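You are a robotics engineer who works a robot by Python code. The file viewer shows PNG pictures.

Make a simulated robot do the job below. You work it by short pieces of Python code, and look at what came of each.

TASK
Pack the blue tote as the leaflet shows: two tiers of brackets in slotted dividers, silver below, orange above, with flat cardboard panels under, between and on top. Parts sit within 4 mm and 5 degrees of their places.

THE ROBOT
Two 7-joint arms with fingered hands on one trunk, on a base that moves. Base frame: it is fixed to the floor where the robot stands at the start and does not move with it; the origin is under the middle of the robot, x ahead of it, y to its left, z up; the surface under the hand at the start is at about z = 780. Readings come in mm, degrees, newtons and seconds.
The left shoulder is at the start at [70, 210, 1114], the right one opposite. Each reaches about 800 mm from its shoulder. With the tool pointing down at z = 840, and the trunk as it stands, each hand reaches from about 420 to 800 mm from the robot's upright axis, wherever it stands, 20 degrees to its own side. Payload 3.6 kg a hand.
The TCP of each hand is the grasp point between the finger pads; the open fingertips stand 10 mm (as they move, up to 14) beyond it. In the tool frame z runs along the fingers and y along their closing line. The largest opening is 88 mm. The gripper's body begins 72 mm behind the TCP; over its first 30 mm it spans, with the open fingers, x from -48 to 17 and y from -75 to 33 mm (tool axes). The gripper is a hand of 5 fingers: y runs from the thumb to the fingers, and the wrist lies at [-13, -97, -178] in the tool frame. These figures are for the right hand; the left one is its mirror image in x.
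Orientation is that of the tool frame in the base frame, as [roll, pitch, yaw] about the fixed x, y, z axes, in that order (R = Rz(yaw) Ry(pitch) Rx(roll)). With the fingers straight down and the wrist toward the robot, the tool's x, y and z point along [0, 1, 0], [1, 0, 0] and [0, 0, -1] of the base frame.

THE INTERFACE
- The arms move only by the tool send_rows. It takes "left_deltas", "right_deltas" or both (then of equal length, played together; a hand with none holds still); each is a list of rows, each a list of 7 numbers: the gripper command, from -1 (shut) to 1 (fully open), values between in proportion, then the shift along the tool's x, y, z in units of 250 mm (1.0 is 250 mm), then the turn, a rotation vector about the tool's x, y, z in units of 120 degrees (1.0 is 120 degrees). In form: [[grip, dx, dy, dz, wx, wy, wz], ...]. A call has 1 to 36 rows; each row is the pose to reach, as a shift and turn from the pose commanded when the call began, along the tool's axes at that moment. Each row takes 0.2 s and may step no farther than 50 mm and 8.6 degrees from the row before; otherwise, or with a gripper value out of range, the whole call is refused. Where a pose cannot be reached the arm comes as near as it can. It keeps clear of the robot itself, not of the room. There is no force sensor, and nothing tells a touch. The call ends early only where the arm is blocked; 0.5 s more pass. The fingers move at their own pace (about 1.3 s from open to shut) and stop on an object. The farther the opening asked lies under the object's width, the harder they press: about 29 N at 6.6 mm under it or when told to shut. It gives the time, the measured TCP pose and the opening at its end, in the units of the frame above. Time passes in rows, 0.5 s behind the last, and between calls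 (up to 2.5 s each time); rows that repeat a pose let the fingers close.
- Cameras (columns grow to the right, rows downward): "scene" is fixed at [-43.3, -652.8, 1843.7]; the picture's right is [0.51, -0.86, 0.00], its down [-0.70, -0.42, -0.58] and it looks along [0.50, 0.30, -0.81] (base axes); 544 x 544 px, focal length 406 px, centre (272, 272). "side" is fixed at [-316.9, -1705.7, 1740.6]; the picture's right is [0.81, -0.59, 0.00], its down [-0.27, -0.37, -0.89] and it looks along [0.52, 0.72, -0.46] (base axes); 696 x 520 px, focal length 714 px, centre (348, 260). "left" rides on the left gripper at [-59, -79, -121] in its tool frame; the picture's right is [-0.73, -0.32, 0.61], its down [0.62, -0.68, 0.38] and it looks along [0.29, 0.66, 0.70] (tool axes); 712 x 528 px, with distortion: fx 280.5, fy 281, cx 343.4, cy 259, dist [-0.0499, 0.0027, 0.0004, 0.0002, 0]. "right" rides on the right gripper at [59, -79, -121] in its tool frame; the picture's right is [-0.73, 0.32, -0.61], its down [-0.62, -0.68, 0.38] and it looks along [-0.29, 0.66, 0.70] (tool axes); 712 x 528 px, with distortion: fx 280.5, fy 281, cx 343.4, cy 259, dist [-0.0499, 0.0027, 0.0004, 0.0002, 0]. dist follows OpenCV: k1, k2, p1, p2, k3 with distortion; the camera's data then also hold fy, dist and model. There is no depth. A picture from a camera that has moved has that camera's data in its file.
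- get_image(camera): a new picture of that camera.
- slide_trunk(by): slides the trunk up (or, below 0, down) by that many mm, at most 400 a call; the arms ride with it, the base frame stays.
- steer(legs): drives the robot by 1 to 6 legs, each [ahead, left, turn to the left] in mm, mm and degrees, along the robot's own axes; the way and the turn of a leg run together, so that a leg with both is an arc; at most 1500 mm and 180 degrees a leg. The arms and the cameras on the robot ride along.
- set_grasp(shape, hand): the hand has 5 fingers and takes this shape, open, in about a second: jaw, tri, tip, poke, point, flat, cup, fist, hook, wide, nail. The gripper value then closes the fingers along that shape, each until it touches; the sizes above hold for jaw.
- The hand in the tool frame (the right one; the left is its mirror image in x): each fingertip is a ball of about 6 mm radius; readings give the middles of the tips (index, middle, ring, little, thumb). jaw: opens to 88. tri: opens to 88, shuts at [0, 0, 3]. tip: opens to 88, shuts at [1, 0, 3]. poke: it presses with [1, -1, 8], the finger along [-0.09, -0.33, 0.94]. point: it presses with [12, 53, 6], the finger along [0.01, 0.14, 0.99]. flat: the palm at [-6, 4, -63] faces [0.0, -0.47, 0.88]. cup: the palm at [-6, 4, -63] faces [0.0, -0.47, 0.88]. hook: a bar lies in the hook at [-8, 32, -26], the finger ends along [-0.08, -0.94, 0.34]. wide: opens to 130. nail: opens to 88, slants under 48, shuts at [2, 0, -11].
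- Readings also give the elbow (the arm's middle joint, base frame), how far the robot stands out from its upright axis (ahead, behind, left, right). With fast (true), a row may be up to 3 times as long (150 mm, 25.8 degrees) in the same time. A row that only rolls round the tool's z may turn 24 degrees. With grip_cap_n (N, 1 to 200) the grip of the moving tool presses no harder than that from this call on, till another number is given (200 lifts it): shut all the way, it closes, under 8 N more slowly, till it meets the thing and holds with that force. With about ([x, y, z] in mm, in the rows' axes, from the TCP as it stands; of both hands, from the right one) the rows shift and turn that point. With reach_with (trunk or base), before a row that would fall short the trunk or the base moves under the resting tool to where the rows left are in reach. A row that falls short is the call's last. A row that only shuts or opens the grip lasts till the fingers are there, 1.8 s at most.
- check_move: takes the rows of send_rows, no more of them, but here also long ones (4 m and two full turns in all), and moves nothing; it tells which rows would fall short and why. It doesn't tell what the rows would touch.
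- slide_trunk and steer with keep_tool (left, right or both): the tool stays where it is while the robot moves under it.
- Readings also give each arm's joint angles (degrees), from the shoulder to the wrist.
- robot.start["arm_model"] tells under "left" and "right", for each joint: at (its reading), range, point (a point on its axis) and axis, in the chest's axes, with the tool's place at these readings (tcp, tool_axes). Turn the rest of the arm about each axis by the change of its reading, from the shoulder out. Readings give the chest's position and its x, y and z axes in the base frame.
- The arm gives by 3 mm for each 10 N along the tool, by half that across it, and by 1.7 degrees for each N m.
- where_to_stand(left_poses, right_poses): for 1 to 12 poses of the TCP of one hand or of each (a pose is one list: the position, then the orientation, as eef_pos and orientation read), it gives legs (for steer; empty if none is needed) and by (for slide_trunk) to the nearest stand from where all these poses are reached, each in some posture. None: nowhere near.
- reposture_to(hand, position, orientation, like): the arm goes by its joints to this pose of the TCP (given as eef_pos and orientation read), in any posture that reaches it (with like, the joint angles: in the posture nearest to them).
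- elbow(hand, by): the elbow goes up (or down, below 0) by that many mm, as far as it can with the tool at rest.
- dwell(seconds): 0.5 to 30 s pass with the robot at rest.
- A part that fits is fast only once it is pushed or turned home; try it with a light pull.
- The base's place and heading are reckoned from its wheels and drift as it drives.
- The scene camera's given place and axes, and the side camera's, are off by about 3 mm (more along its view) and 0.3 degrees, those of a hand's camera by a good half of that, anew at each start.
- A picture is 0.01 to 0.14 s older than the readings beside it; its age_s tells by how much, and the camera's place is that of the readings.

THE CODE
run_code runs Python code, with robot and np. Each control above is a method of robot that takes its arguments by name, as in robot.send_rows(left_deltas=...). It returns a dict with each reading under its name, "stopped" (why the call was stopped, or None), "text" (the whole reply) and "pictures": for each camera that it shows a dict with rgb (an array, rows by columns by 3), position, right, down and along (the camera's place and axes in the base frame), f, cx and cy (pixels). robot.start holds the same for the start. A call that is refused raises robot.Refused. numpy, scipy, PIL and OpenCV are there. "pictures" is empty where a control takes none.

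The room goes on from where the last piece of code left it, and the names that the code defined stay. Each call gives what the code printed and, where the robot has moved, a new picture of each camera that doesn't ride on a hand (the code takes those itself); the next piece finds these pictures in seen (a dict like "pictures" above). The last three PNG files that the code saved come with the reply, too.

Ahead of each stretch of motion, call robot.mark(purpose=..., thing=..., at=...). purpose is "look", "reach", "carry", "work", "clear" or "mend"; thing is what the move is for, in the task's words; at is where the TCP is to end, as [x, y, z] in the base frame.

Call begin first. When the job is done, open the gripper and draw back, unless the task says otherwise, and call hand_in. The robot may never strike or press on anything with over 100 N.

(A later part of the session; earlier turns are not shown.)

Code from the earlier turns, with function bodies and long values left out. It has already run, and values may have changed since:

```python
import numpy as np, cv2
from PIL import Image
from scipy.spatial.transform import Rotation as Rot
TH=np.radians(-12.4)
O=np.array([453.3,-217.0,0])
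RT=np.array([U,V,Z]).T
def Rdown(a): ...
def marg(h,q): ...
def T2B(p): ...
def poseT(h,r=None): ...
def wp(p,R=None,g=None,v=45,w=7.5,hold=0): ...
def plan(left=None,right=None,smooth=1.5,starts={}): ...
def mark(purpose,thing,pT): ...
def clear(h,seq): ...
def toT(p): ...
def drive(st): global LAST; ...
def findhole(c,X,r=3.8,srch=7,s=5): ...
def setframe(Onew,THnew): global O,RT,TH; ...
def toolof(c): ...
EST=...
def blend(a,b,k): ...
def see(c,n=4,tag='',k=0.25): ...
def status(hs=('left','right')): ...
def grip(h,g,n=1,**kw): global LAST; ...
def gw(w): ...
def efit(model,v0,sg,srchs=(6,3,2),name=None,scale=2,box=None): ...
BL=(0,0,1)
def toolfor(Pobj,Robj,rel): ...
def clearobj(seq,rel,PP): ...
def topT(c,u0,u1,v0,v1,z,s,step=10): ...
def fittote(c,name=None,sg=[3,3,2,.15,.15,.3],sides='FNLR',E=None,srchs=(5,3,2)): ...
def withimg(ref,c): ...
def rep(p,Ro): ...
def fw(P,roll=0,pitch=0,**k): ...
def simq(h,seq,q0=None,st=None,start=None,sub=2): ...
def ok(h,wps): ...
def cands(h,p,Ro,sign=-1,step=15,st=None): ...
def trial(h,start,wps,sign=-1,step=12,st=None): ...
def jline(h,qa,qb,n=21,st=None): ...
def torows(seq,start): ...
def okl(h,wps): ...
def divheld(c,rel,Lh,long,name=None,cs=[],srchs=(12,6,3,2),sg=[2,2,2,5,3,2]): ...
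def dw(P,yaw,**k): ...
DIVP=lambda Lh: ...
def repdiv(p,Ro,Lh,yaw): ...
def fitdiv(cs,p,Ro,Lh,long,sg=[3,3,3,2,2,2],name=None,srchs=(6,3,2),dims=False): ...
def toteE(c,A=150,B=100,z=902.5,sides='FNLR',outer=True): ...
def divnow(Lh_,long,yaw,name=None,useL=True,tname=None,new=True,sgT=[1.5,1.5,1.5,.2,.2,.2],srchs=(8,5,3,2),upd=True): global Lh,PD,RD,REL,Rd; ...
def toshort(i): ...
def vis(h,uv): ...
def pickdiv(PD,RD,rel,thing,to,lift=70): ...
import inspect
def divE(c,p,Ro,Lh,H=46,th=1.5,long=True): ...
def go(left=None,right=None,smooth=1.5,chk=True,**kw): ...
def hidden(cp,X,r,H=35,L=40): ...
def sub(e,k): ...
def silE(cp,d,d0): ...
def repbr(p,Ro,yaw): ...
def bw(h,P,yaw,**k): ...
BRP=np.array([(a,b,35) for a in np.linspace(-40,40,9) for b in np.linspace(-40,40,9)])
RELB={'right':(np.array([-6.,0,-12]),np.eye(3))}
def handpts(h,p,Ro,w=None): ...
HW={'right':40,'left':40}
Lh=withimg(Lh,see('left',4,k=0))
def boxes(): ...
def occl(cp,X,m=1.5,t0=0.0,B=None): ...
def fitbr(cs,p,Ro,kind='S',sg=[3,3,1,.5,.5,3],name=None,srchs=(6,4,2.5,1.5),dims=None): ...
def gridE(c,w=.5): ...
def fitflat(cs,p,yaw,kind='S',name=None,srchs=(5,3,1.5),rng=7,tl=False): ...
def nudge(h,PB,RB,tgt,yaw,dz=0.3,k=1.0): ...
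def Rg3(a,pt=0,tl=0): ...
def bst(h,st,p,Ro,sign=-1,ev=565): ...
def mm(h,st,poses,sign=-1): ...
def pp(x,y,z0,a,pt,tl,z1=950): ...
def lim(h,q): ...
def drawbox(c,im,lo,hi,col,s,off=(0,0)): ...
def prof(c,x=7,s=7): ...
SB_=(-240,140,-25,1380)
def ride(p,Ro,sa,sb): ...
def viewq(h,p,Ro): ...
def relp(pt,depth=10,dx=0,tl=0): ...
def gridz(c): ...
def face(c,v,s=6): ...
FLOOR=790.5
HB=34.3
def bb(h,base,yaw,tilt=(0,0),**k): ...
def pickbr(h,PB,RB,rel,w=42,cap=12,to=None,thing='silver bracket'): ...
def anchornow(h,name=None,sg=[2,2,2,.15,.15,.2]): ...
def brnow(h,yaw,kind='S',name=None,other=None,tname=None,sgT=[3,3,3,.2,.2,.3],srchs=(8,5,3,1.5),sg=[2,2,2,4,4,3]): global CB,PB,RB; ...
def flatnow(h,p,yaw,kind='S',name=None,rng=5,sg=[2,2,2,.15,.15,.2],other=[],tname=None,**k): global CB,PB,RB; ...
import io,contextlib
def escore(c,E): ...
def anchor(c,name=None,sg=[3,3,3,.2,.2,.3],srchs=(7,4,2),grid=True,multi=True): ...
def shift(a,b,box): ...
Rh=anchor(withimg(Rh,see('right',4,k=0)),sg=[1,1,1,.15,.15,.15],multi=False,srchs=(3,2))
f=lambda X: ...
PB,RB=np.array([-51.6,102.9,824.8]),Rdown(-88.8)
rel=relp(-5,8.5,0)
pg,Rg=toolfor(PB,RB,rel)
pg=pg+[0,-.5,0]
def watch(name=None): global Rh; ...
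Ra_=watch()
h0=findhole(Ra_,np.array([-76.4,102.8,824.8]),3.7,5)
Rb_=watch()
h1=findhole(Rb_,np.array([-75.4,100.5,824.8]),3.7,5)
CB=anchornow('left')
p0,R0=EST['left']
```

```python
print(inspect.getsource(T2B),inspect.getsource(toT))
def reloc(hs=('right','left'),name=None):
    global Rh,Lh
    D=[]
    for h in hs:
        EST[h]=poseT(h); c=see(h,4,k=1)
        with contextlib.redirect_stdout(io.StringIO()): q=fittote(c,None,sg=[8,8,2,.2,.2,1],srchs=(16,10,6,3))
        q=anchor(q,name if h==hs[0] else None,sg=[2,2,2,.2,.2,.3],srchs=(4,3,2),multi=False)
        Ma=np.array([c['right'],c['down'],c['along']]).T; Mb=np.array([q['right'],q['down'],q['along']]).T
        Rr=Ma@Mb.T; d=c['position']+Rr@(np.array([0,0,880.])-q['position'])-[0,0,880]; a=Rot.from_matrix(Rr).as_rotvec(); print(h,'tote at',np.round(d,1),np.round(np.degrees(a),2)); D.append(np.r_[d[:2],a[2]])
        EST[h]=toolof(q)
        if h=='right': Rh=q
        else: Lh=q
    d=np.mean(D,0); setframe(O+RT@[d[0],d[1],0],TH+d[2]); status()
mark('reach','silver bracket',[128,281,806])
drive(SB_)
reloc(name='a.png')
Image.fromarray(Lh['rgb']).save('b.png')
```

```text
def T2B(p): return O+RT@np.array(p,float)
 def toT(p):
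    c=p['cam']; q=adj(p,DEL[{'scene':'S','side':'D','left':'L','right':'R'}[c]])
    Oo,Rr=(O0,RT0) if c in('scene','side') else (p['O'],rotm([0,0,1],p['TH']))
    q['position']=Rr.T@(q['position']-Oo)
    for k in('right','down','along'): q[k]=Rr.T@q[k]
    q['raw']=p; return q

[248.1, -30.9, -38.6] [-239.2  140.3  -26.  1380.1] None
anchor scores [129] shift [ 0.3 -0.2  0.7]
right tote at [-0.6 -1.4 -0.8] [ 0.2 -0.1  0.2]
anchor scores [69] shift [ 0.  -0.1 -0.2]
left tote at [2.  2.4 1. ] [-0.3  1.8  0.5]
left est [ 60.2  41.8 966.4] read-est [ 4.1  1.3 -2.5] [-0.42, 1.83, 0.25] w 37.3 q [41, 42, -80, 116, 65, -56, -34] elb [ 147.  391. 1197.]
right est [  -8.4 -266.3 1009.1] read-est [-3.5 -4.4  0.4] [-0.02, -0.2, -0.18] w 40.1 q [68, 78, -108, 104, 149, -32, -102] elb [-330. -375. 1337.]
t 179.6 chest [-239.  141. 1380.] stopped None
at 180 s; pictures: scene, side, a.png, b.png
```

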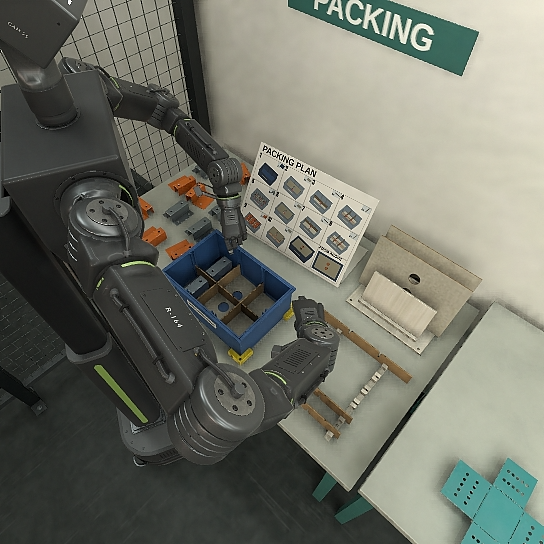

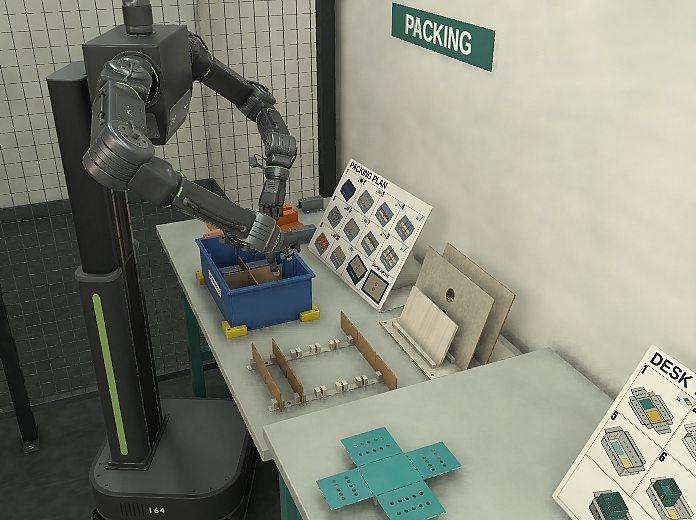

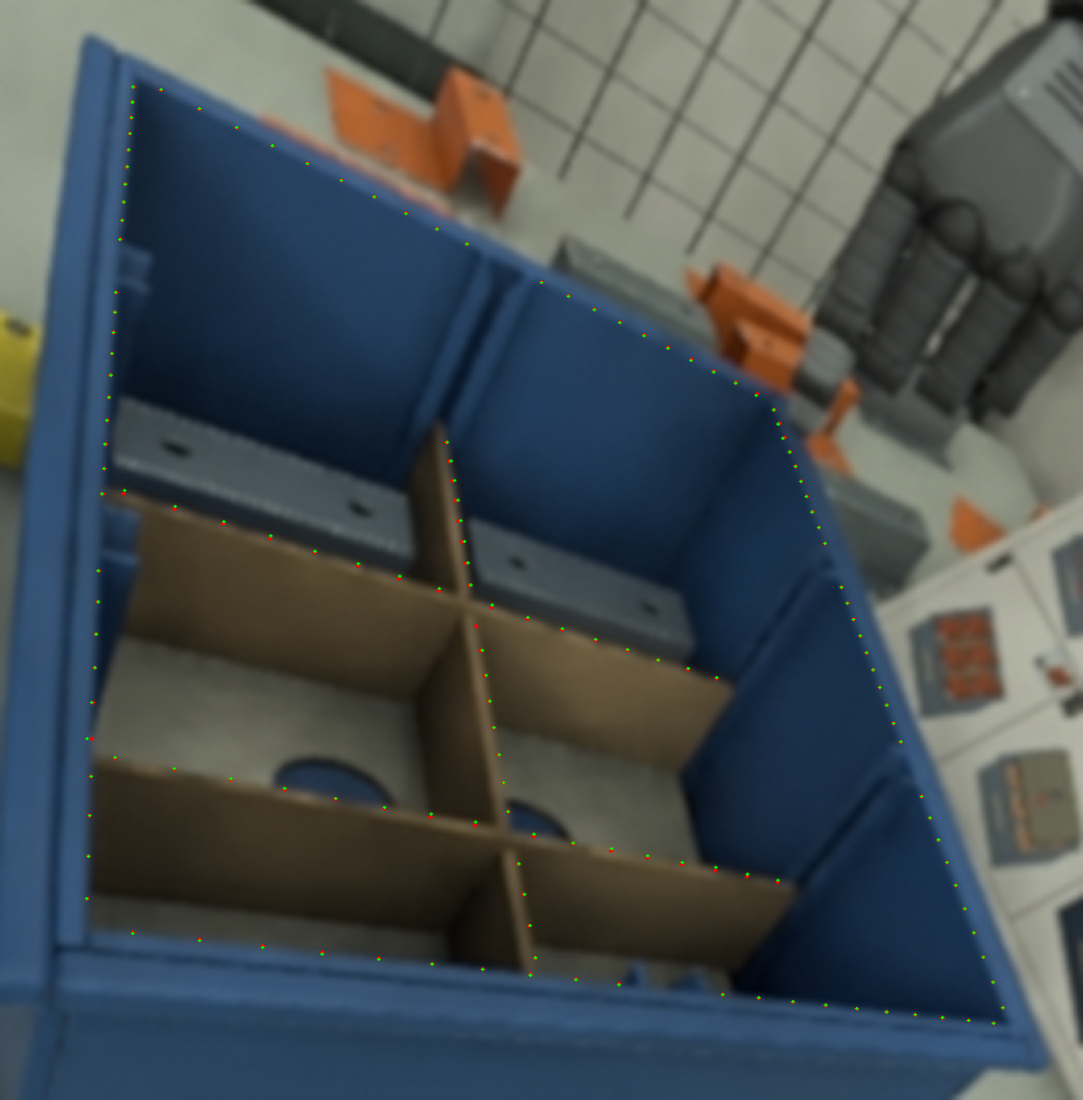

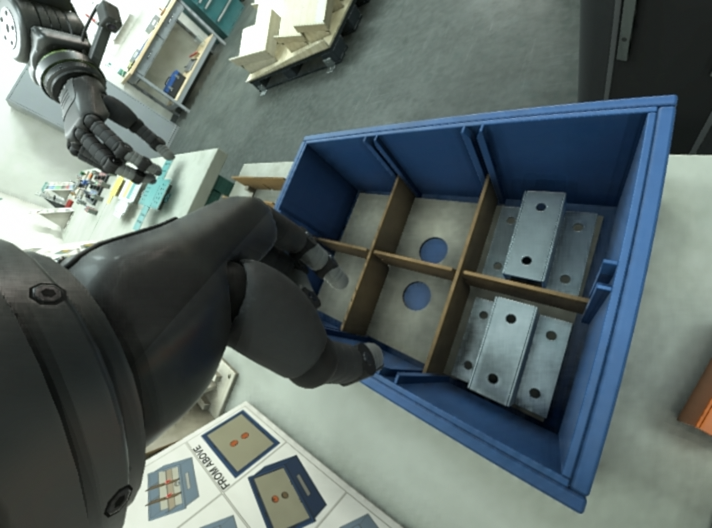

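```python
src=inspect.getsource(efit)
src=src.replace("            return np.concatenate(r)\n","            if len(r)==1: return r[0]\n            x=np.concatenate(r[1:]); RAW[0]=x; x=np.sign(x)*np.sqrt(np.log1p(x*x) if sr<5 else 2*(np.sqrt(1+x*x)-1))\n            return np.r_[r[0]*1.5,x]\n")
src=src.replace("s=least_squares(res,v,loss='cauchy' if sr<5 else 'soft_l1',x_scale=np.minimum(sg,1))","s=least_squares(res,v,x_scale=np.minimum(sg,1),diff_step=None)").replace("r=s.fun[len(v):]*.35;","res(v); r=RAW[0]*.35 if len(s.fun)>len(v) else np.zeros(1);")
RAW=[np.zeros(1)]; EFIT_SRC=src; exec(src)
reloc(('left','right'),name='a.png')
for v0 in ((-50,99),(51,99)):
    p,Ro=fitflat([Lh],[v0[0],v0[1],824.8],-90,rng=3,name='b.png'); repbr(p,Ro,-90)
    p,Ro=fitflat([Lh,Rh],p,-90,rng=0,tl=True,srchs=(3,1.5)); repbr(p,Ro,-90)
```

```text
anchor scores [71] shift [ 0.  -0.1 -0. ]
left tote at [0.4 1.8 2.2] [-0.1  0.  -0.1]
anchor scores [129] shift [ 0.2 -0.2  0.6]
right tote at [-1.3 -1.9 -0.7] [ 0.2 -0.1 -0.1]
left est [ 63.7  42.5 963. ] read-est [1.  0.8 0.9] [-0.17, -0.01, 0.15] w 37.3 q [41, 42, -80, 116, 65, -56, -34] elb [ 147.  392. 1197.]
right est [  -8.4 -266.3 1008.9] read-est [-2.6 -4.4  0.6] [-0.03, -0.16, -0.08] w 40.1 q [68, 78, -108, 104, 149, -32, -102] elb [-329. -376. 1337.]
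t 179.6 chest [-239.  141. 1380.] stopped None
fit [-0.19, -2.69, 1.91] sd [0.06, 0.05, 0.1] n 121 med 0.24
bracket [-49.2  93.3 824.8] rot [0.0, 0.0, 0.41]
fit [0.11, -0.05, 0.36, 0.24] sd [0.09, 0.06, 0.1, 0.21] n 123 med 0.27
bracket [-49.1  93.3 825. ] rot [0.0, 0.0, 0.36]
fit [-0.29, -1.25, 0.26] sd [0.04, 0.04, 0.08] n 138 med 0.22
bracket [ 51.7  94.8 824.8] rot [0.0, 0.0, 0.26]
fit [0.0, -0.02, 0.27, -0.37] sd [0.04, 0.05, 0.08, 0.21] n 160 med 0.24
bracket [ 51.7  94.7 824.4] rot [0.0, 0.0, 0.27]
at 180 s; pictures: a.png, b.png
```

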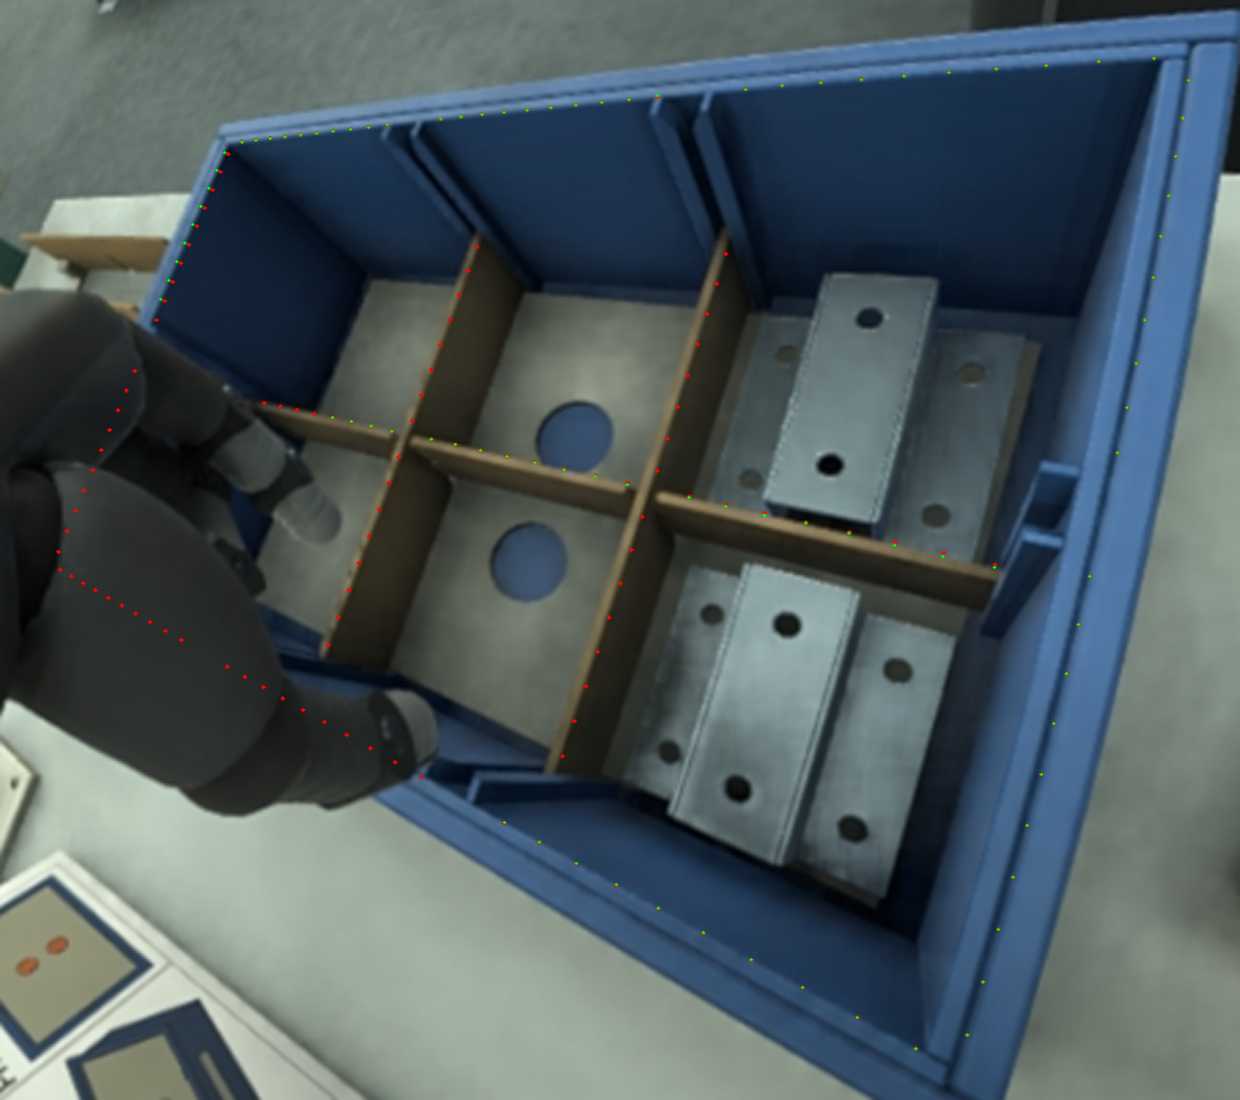

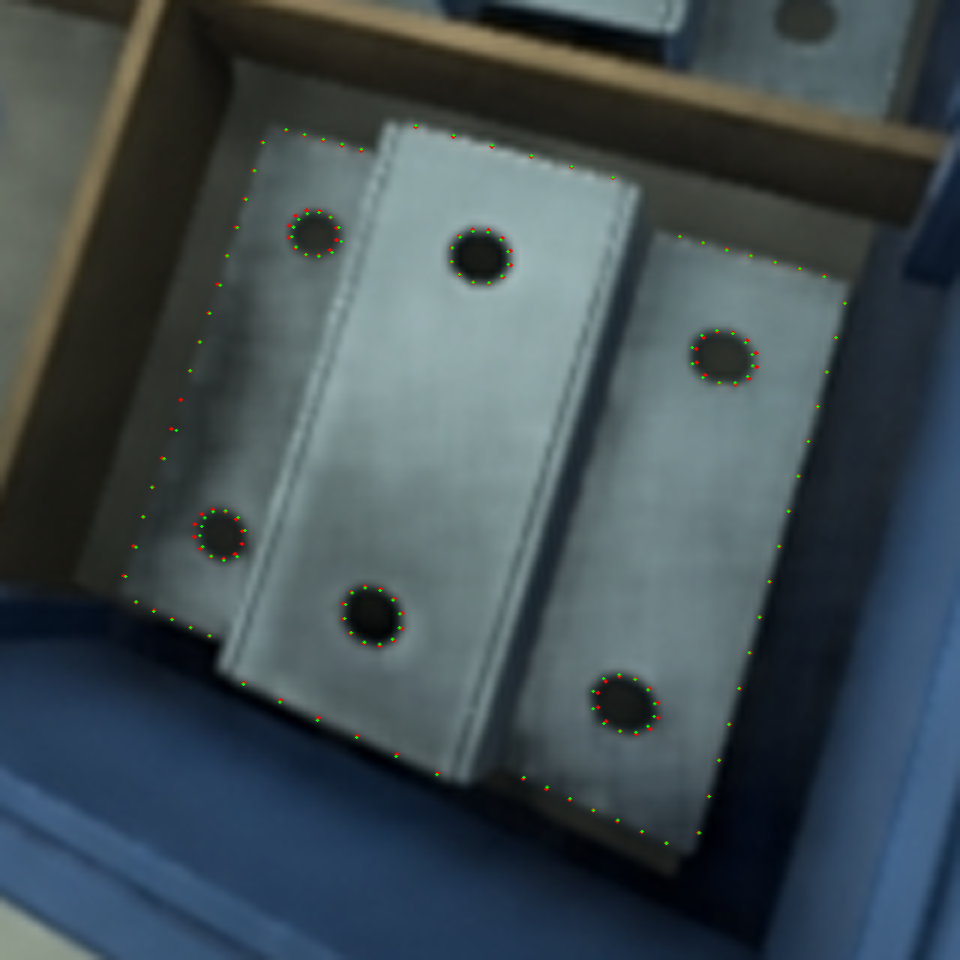

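```python
def anchor(c,name=None,sg=[3,3,3,.2,.2,.3],srchs=(4,3,2),grid=True,multi=True):
    E=toteE(c,150,100,0)+(gridE(c,.7) if grid else [])
    for e in E:
        if 'pol' not in e['o']: e['o']=dict(pol=-1,ch=BL,thr=3,w=.7)
    starts=[(0,0,0)]+([(a,b,0) for a in(-4,0,4) for b in(-4,0,4) if a or b] if multi else [])
    o=[]
    for i,d in enumerate(starts):
        with contextlib.redirect_stdout(io.StringIO()): q=fittote(dict(c,position=c['position']+d),None,sg=sg,E=E,srchs=srchs if i==0 else (6,3,2))
        o.append((escore(q,E),q))
    s,q=max(o,key=lambda a:a[0]); print('anchor scores',[int(a[0]) for a in o],'shift',np.round(q['position']-c['position'],1))
    if name:
        with contextlib.redirect_stdout(io.StringIO()): fittote(q,name,sg=[.01]*3+[.001]*3,E=E,srchs=(2,))
    return q
def reloc(hs=('right','left'),name=None):
    global Rh,Lh
    D=[]
    for h in hs:
        EST[h]=poseT(h); c=see(h,4,k=1)
        with contextlib.redirect_stdout(io.StringIO()): q=fittote(c,None,sg=[8,8,2,.2,.2,1],srchs=(16,10,6,3))
        q=anchor(q,name if h==hs[0] else None,sg=[3,3,2,.2,.2,.4])
        Ma=np.array([c['right'],c['down'],c['along']]).T; Mb=np.array([q['right'],q['down'],q['along']]).T
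        Rr=Ma@Mb.T; d=c['position']+Rr@(np.array([0,0,880.])-q['position'])-[0,0,880]; a=Rot.from_matrix(Rr).as_rotvec(); print(h,'tote at',np.round(d,1),np.round(np.degrees(a),2)); D.append(np.r_[d[:2],a[2]])
        EST[h]=toolof(q)
        if h=='right': Rh=q
        else: Lh=q
    d=np.mean(D,0); setframe(O+RT@[d[0],d[1],0],TH+d[2]); status()
reloc(('left','right'),name='a.png')
for v0 in ((-50,99),(51,99)):
    p,Ro=fitflat([Lh],[v0[0],v0[1],824.8],-90,rng=3,name='b.png'); repbr(p,Ro,-90)
    p,Ro=fitflat([Lh,Rh],p,-90,rng=0,tl=True,srchs=(3,1.5)); repbr(p,Ro,-90)
```

```text
anchor scores [71, 60, 71, 108, 108, 108, 108, 66, 108] shift [-0.1  4.7  0.1]
left tote at [ 0.7 -2.5  1.9] [0.  0.1 0. ]
anchor scores [130, 130, 130, 129, 130, 129, 130, 130, 129] shift [ 0.3 -0.3  1. ]
right tote at [-0.8 -1.6 -0.8] [ 0.2 -0.1 -0.1]
left est [ 63.7  47.  963.3] read-est [ 1.  -1.7  0.6] [-0.04, 0.05, 0.14] w 37.3 q [41, 42, -80, 116, 65, -56, -34] elb [ 146.  394. 1197.]
right est [  -8.4 -266.5 1009.2] read-est [-2.5 -2.1  0.3] [0.0, -0.22, -0.06] w 40.1 q [68, 78, -108, 104, 149, -32, -102] elb [-329. -374. 1337.]
t 179.6 chest [-239.  143. 1380.] stopped None
fit [-0.05, -0.61, 0.38] sd [0.06, 0.05, 0.09] n 122 med 0.25
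bracket [-49.1  97.4 824.8] rot [0.0, 0.0, 0.38]
fit [0.04, 0.01, 0.38, 0.11] sd [0.07, 0.05, 0.09, 0.13] n 152 med 0.25
bracket [-49.   97.4 824.9] rot [0.0, 0.0, 0.38]
fit [-0.13, -0.11, 0.29] sd [0.04, 0.04, 0.07] n 138 med 0.22
bracket [ 51.9  98.9 824.8] rot [0.0, 0.0, 0.29]
fit [-0.02, -0.03, 0.3, -0.44] sd [0.04, 0.04, 0.07, 0.13] n 174 med 0.2
bracket [ 51.8  98.9 824.4] rot [0.0, 0.0, 0.3]
at 180 s; pictures: a.png, b.png
```

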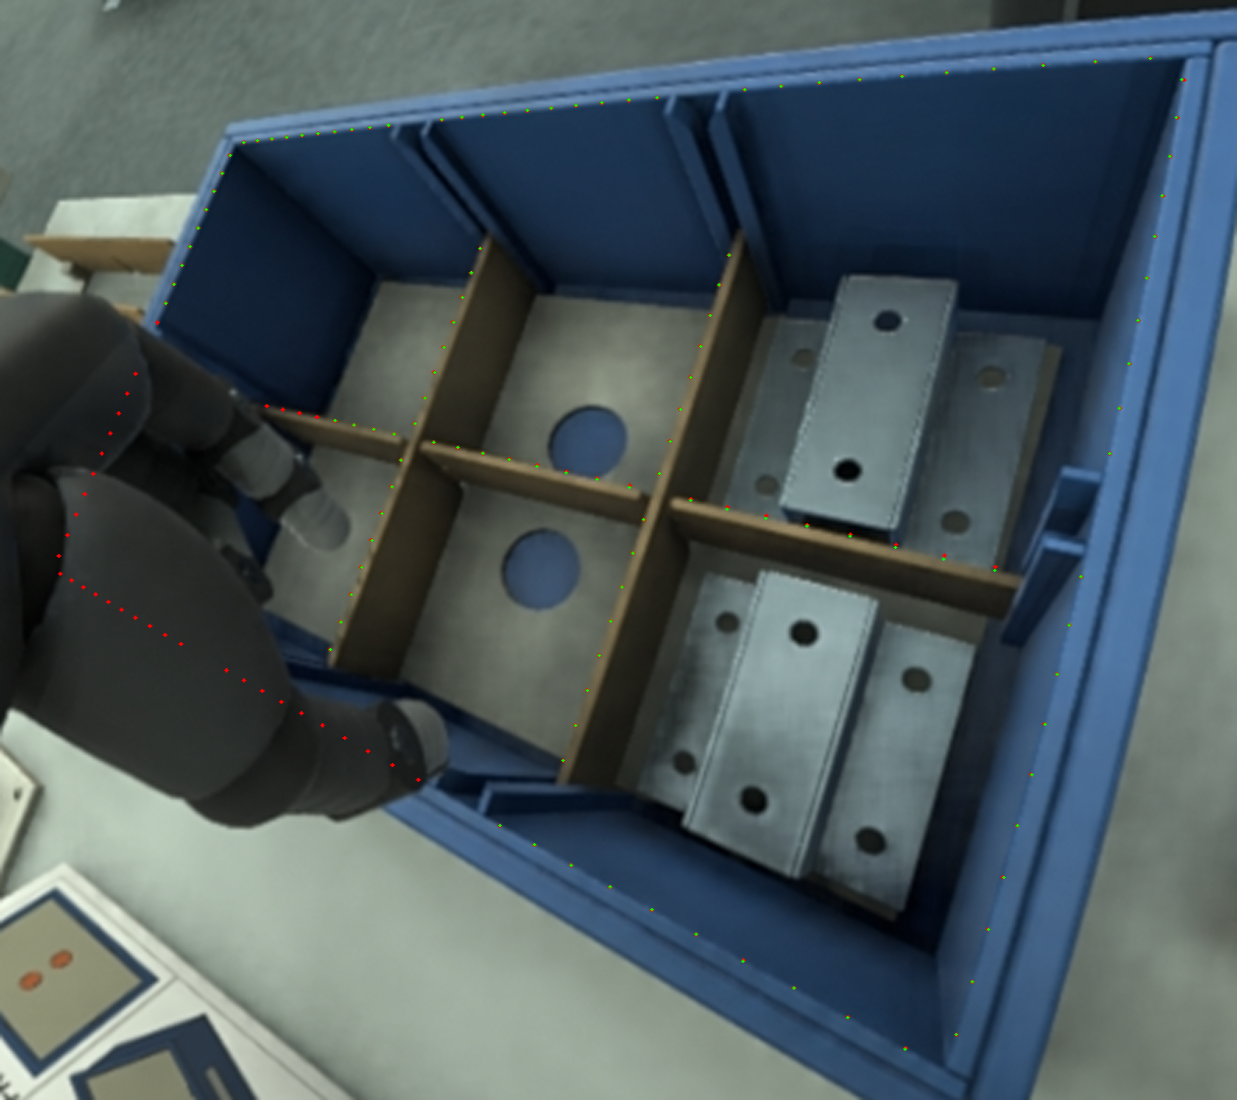

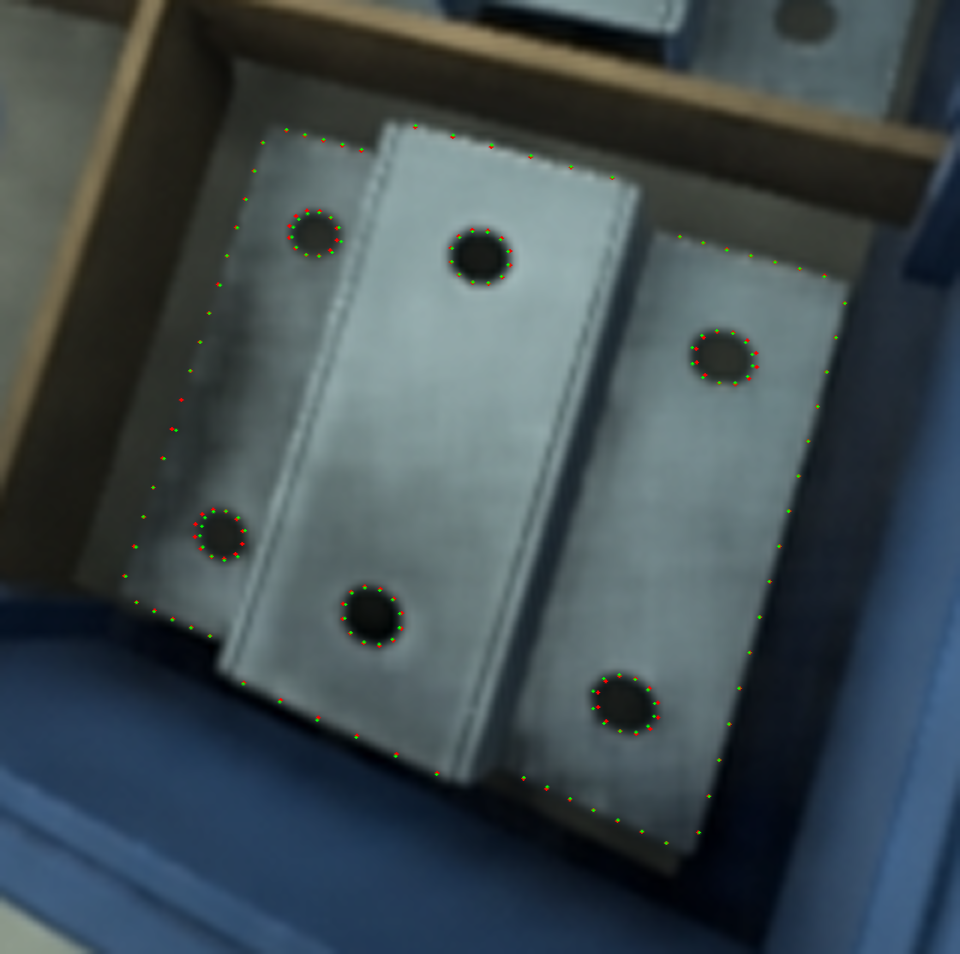

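```python
HW['left']=38
def sim(h,W,start=None,rel=None,obj=None,skip=0,step=3):
    pl=plan(**{h:W},starts={h:start} if start else {})[h]
    s=simq(h,pl); Q=np.array([a[0] for a in s]); m=np.array([marg(h,q) for q in Q]).min(0)
    print(len(pl),'rows; min margin',int(m.min()),'j',m.argmin()+1,'err',round(max(a[2] for a in s),1),'elbow v',int(max(a[1][1] for a in s)),int(min(a[1][1] for a in s)),'end q',np.round(Q[-1]).astype(int).tolist())
    print('  hand',{k:v for k,v in clear(h,pl).items() if v[0]<45})
    if rel is not None: print('  load',{k:v for k,v in clearobj(pl[skip:],rel,BRP if obj is None else obj).items() if v[0]<45})
    print('  ',ok(h,W)[0])
rel=relp(3,11,0); RELB['left']=rel
pg,Rg=toolfor(np.array([128,281,815.]),Rdown(-90),rel)
WA=[wp([110,215,955],Rg3(-100,0),g=gw(44)),wp(pg+[0,-3,95],Rg,v=35),wp(pg+[0,0,54],v=20)]
def carryW(h,pg,Rg,cell,yaw=-90,via=[],ztop=913):
    u,v=cell
    return [wp(pg+[0,0,20],Rg,v=12),wp(pg+[-2,-4,105],v=32)]+via+[bb(h,(u,v+8,ztop+17),yaw),bb(h,(u,v,ztop),yaw,v=14)]
WC=carryW('left',pg,Rg,(-50.4,-100.4),via=[bb('left',(80,170,938),-90)])
sim('left',WA+[wp(pg,v=12)]+WC+[bb('left',(-50.4,-100.4,FLOOR),-90,v=15)],rel=rel,skip=16)
```

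```text
38 rows; min margin 12 j 4 err 0.2 elbow v 553 277 end q [16, 8, -80, 80, 6, -37, 18]
  hand {'table': (18, 13, 0), 'tote': (6, 37, 15)}
  load {'table': (8, 21), 'tote': (10, 21)}
   every row is in reach
at 180 s; pictures: scene, side
```

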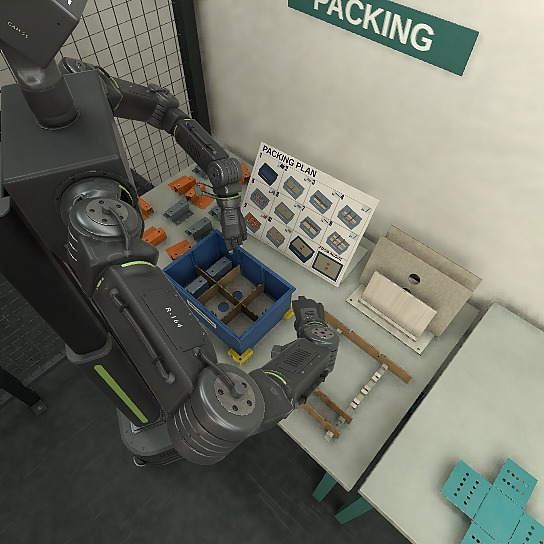

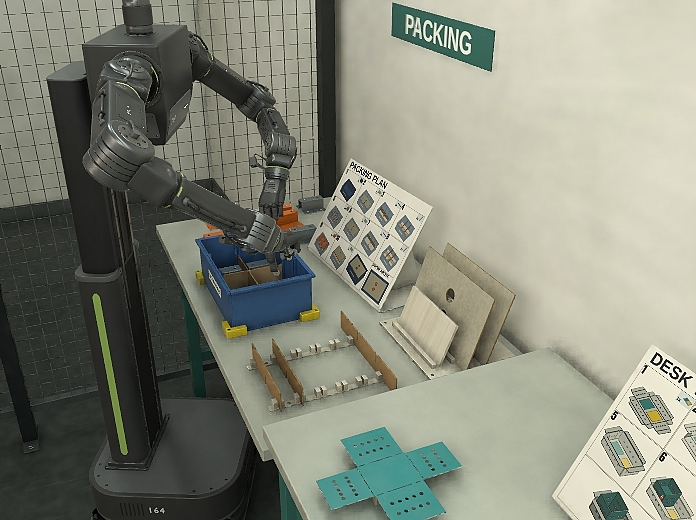

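```python
mark('reach','silver bracket',pg)
go(left=WA)
CL=see('left',4)
PB,RB=fitflat([CL],[128,283,815],-90,name='a.png',tl=True,rng=8); repbr(PB,RB,-90)
Image.fromarray(CL['rgb']).save('c.png')
```

```text
left est [128. 281. 858.] read-est [ 0.7 -0.2  0.8] [0.1, 0.1, -0.02] w 42.6 q [7, 72, -68, 102, 122, -12, -91] elb [  61.  548. 1263.]
t 182.0 chest [-241.  145. 1380.] stopped None
fit [0.04, 0.1, -0.55, -0.31] sd [0.07, 0.1, 0.09, 0.23] n 80 med 0.22
bracket [131.  279.1 814.7] rot [0.0, 0.0, -2.05]
at 182 s; pictures: scene, side, a.png, c.png
```

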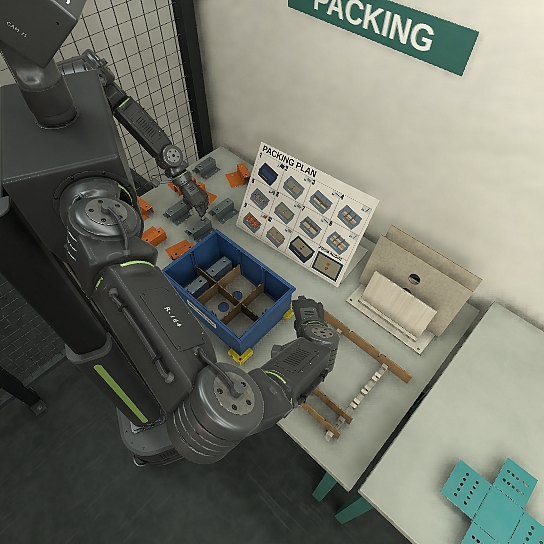

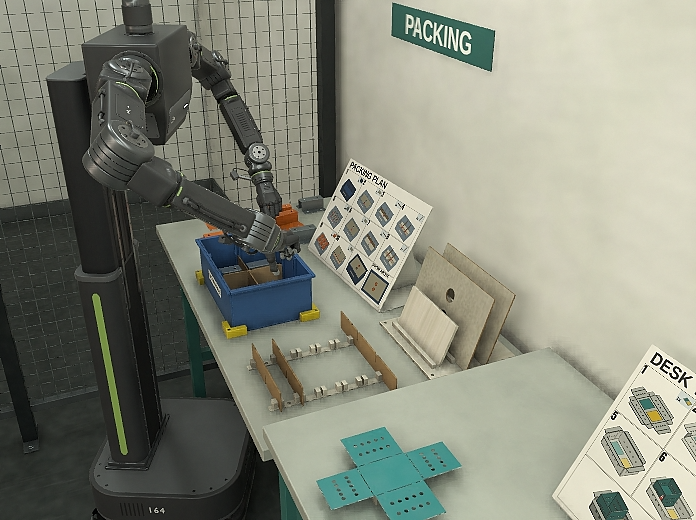

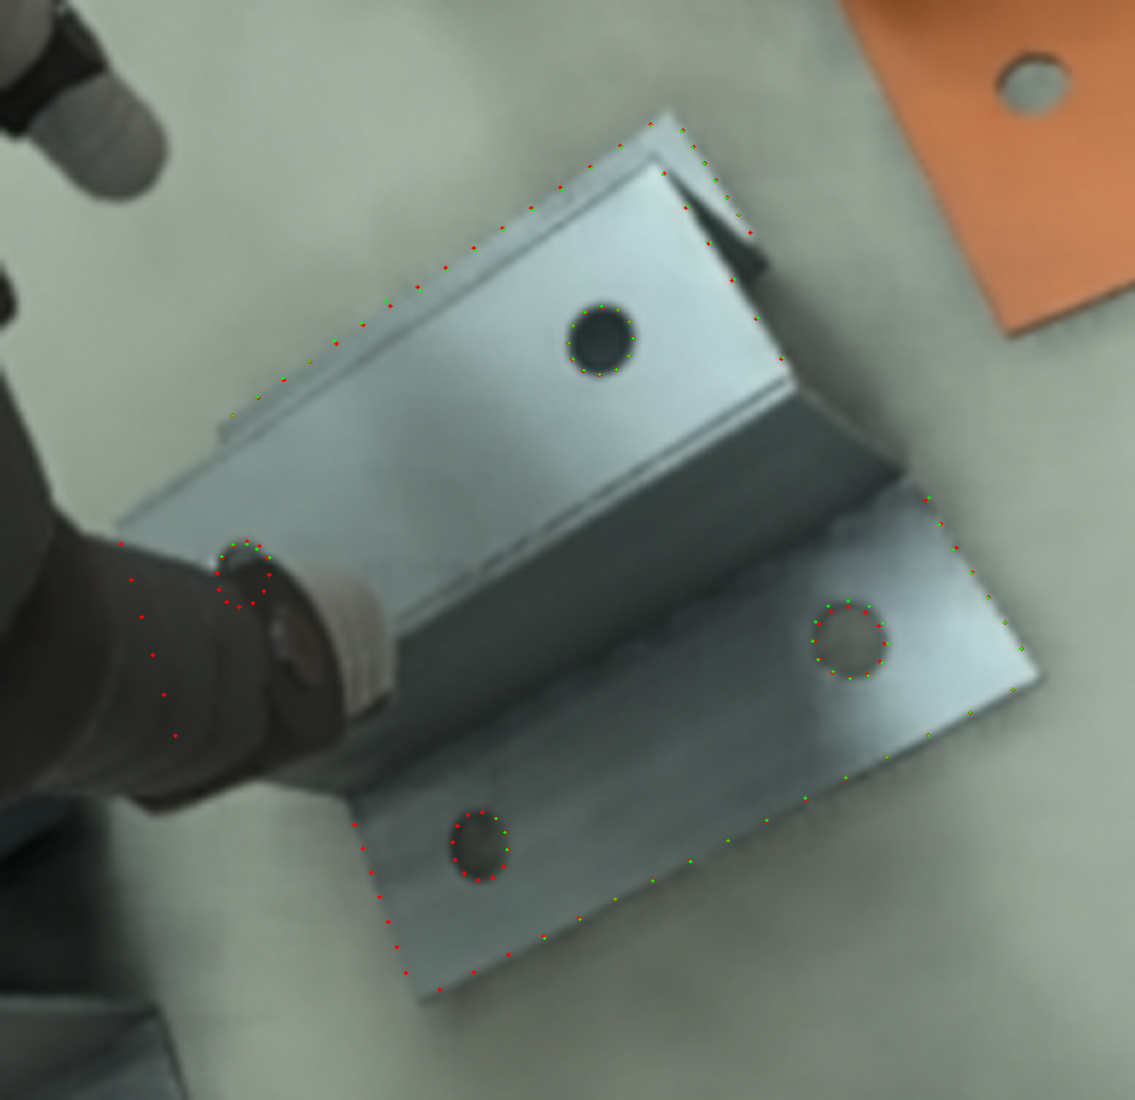

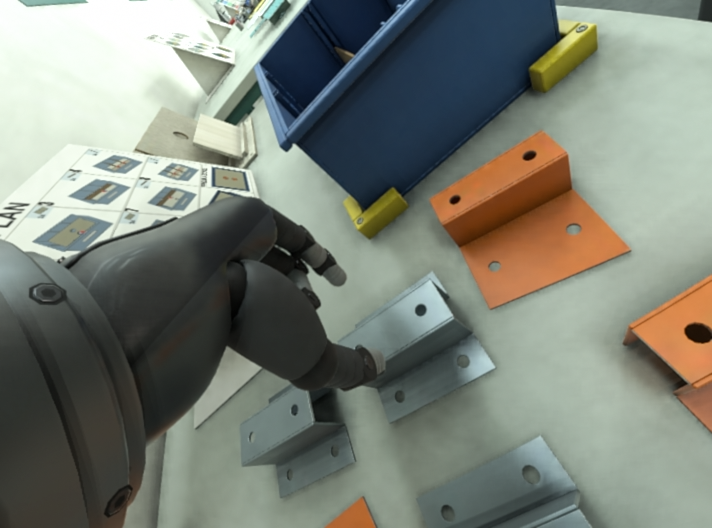

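```python
pg,Rg=pickbr('left',PB,RB,relp(3,11,0),cap=14,to=bb('left',(-50.4,-100.4,FLOOR),-90)['p'])
go(left=[wp(pg+[0,0,28],Rg,v=12)],k=0)
def held(h,kind='S',name=None,srchs=(8,5,3,1.5),sg=[2,2,2,4,4,3]):
    global CB,PB,RB
    CB=see(h,4,k=0); t,Rt=toolof(CB); rel=RELB[h]; PB,RB=fitbr([CB],t+Rt@rel[0],Rt@rel[1],kind,sg=sg,name=name,srchs=srchs)
    RELB[h]=(Rt.T@(PB-t),Rt.T@RB); print('in tool',np.round(RELB[h][0],1),np.round(np.degrees(Rot.from_matrix(RELB[h][1]).as_rotvec()),1),'was',np.round(rel[0],1),np.round(np.degrees(Rot.from_matrix(rel[1]).as_rotvec()),1))
held('left',name='a.png')
```

```text
left est [131.  279.1 803.7] read-est [ 1.2 -1.   1.3] [-0.1, 0.0, 0.03] w 26.1 q [4, 62, -63, 88, 128, -19, -104] elb [  52.  525. 1215.]
t 185.4 chest [-241.  145. 1380.] stopped None
[[-1.9, 18.0, 3.1], [7.8, -2.8, -45.5], [20.9, -6.7, -51.2], [29.7, -6.2, -55.9], [0.2, -22.2, 2.1]]
left est [131.  279.1 831.7] read-est [ 0.8 -1.5  1.1] [-0.1, 0.0, 0.03] w 26.1 q [5, 67, -65, 95, 126, -16, -98] elb [  60.  535. 1236.]
t 186.7 chest [-241.  145. 1380.] stopped None
fit [-2.49, -0.09, 0.15, 0.59, -0.21, -2.1] sd [0.06, 0.15, 0.19, 0.25, 0.09, 0.09] n 69 med 0.16
in tool [ -2.5   0.8 -11.1] [3.6 0.1 2.1] was [  0.    0.6 -11. ] [3. 0. 0.]
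at 187 s; pictures: scene, side, a.png
```

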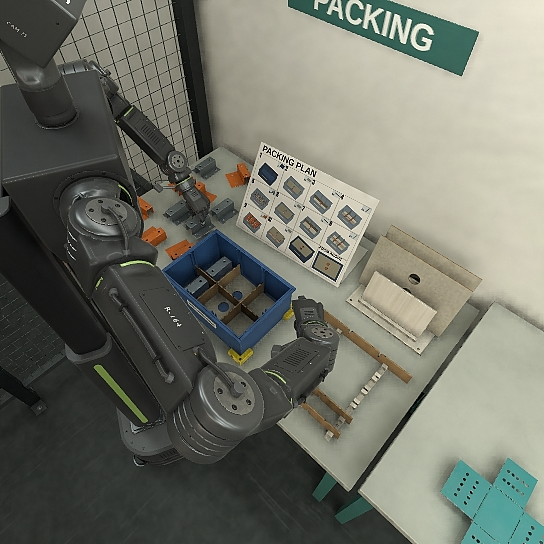

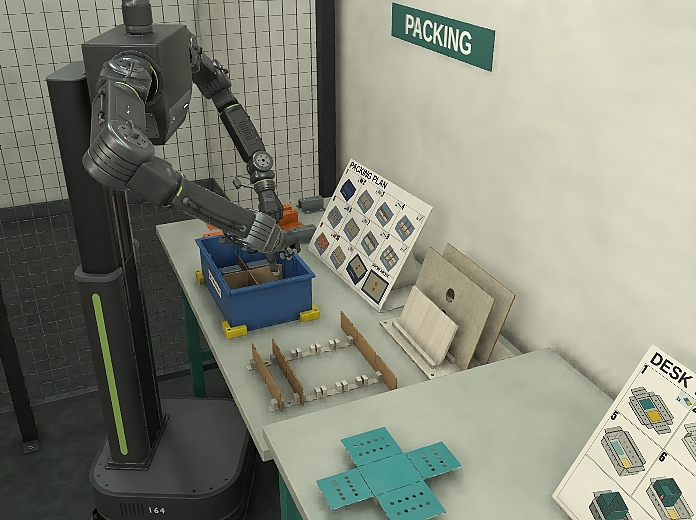

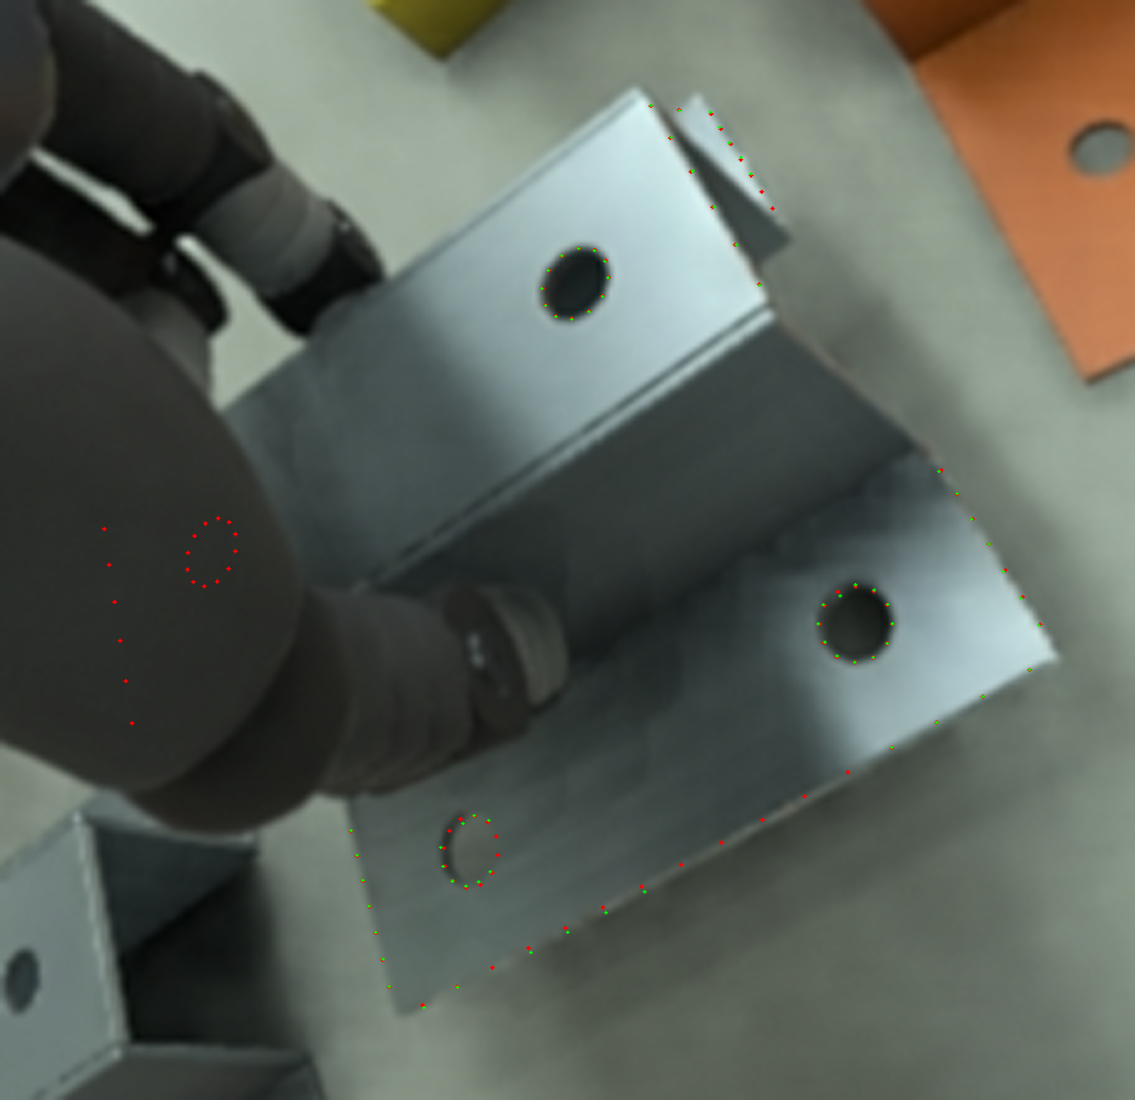

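```python
def anchornow(h,name=None,sg=[2,2,2,.15,.15,.2],k=1):
    e=EST[h]; c0=see(h,4,k=0.5); c=anchor(c0,name,sg=sg); t,Rt=toolof(c); print('tool',np.round(t,1),'minus expected',np.round(t-e[0],1),'minus read',np.round(t-c0['rep'][0],1)); ACT[h]=(t,Rt); EST[h]=blend(e,(t,Rt),k); return c
ACT={}
def brnow(h,yaw,kind='S',name=None,other=None,tname=None,sgT=[3,3,3,.2,.2,.3],srchs=(6,4,2.5,1.5),sg=[2,2,2,3,3,3],k=1):
    global CB,PB,RB
    CB=anchornow(h,tname,sgT,k); t,Rt=ACT[h]
    rel=RELB[h]; PB,RB=fitbr([CB]+(other or []),t+Rt@rel[0],Rt@rel[1],kind,sg=sg,name=name,srchs=srchs)
    RELB[h]=(Rt.T@(PB-t),Rt.T@RB); print('in tool',np.round(RELB[h][0],1),np.round(np.degrees(Rot.from_matrix(RELB[h][1]).as_rotvec()),1)); repbr(PB,RB,yaw); print('base',PB+RB@[0,0,HB])
cell=(-50.4,-100.4)
WC=carryW('left',pg,Rg,cell,via=[bb('left',(80,170,938),-90)])[1:]
go(left=WC)
brnow('left',-90,name='a.png',tname='b.png',k=.7)
```

```text
left est [ -48.  -100.2  936.1] read-est [0.2 0.2 1.4] [-0.21, -0.11, 0.08] w 24.9 q [15, 12, -72, 107, 8, -60, 15] elb [   7.  301. 1089.]
t 190.9 chest [-241.  143. 1379.] stopped None
anchor scores [42, 42, 42, 42, 42, 42, 39, 39, 39] shift [-0.3 -0.2 -0.3]
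tool [-47.9 -99.9 936.2] minus expected [-0.   0.3 -0.3] minus read [-0.2 -0.7 -0.1]
fit [0.36, 0.79, 0.33, -0.56, -2.2, 2.46] sd [0.06, 0.15, 0.18, 0.23, 0.1, 0.1] n 74 med 0.2
in tool [ -2.1   0.  -11.5] [ 3.   2.4 -0.3]
bracket [-50.  -99.2 947.7] rot [-0.77, -2.27, 2.52]
base [-48.7 -99.7 913.4]
at 191 s; pictures: scene, side, b.png, a.png
```

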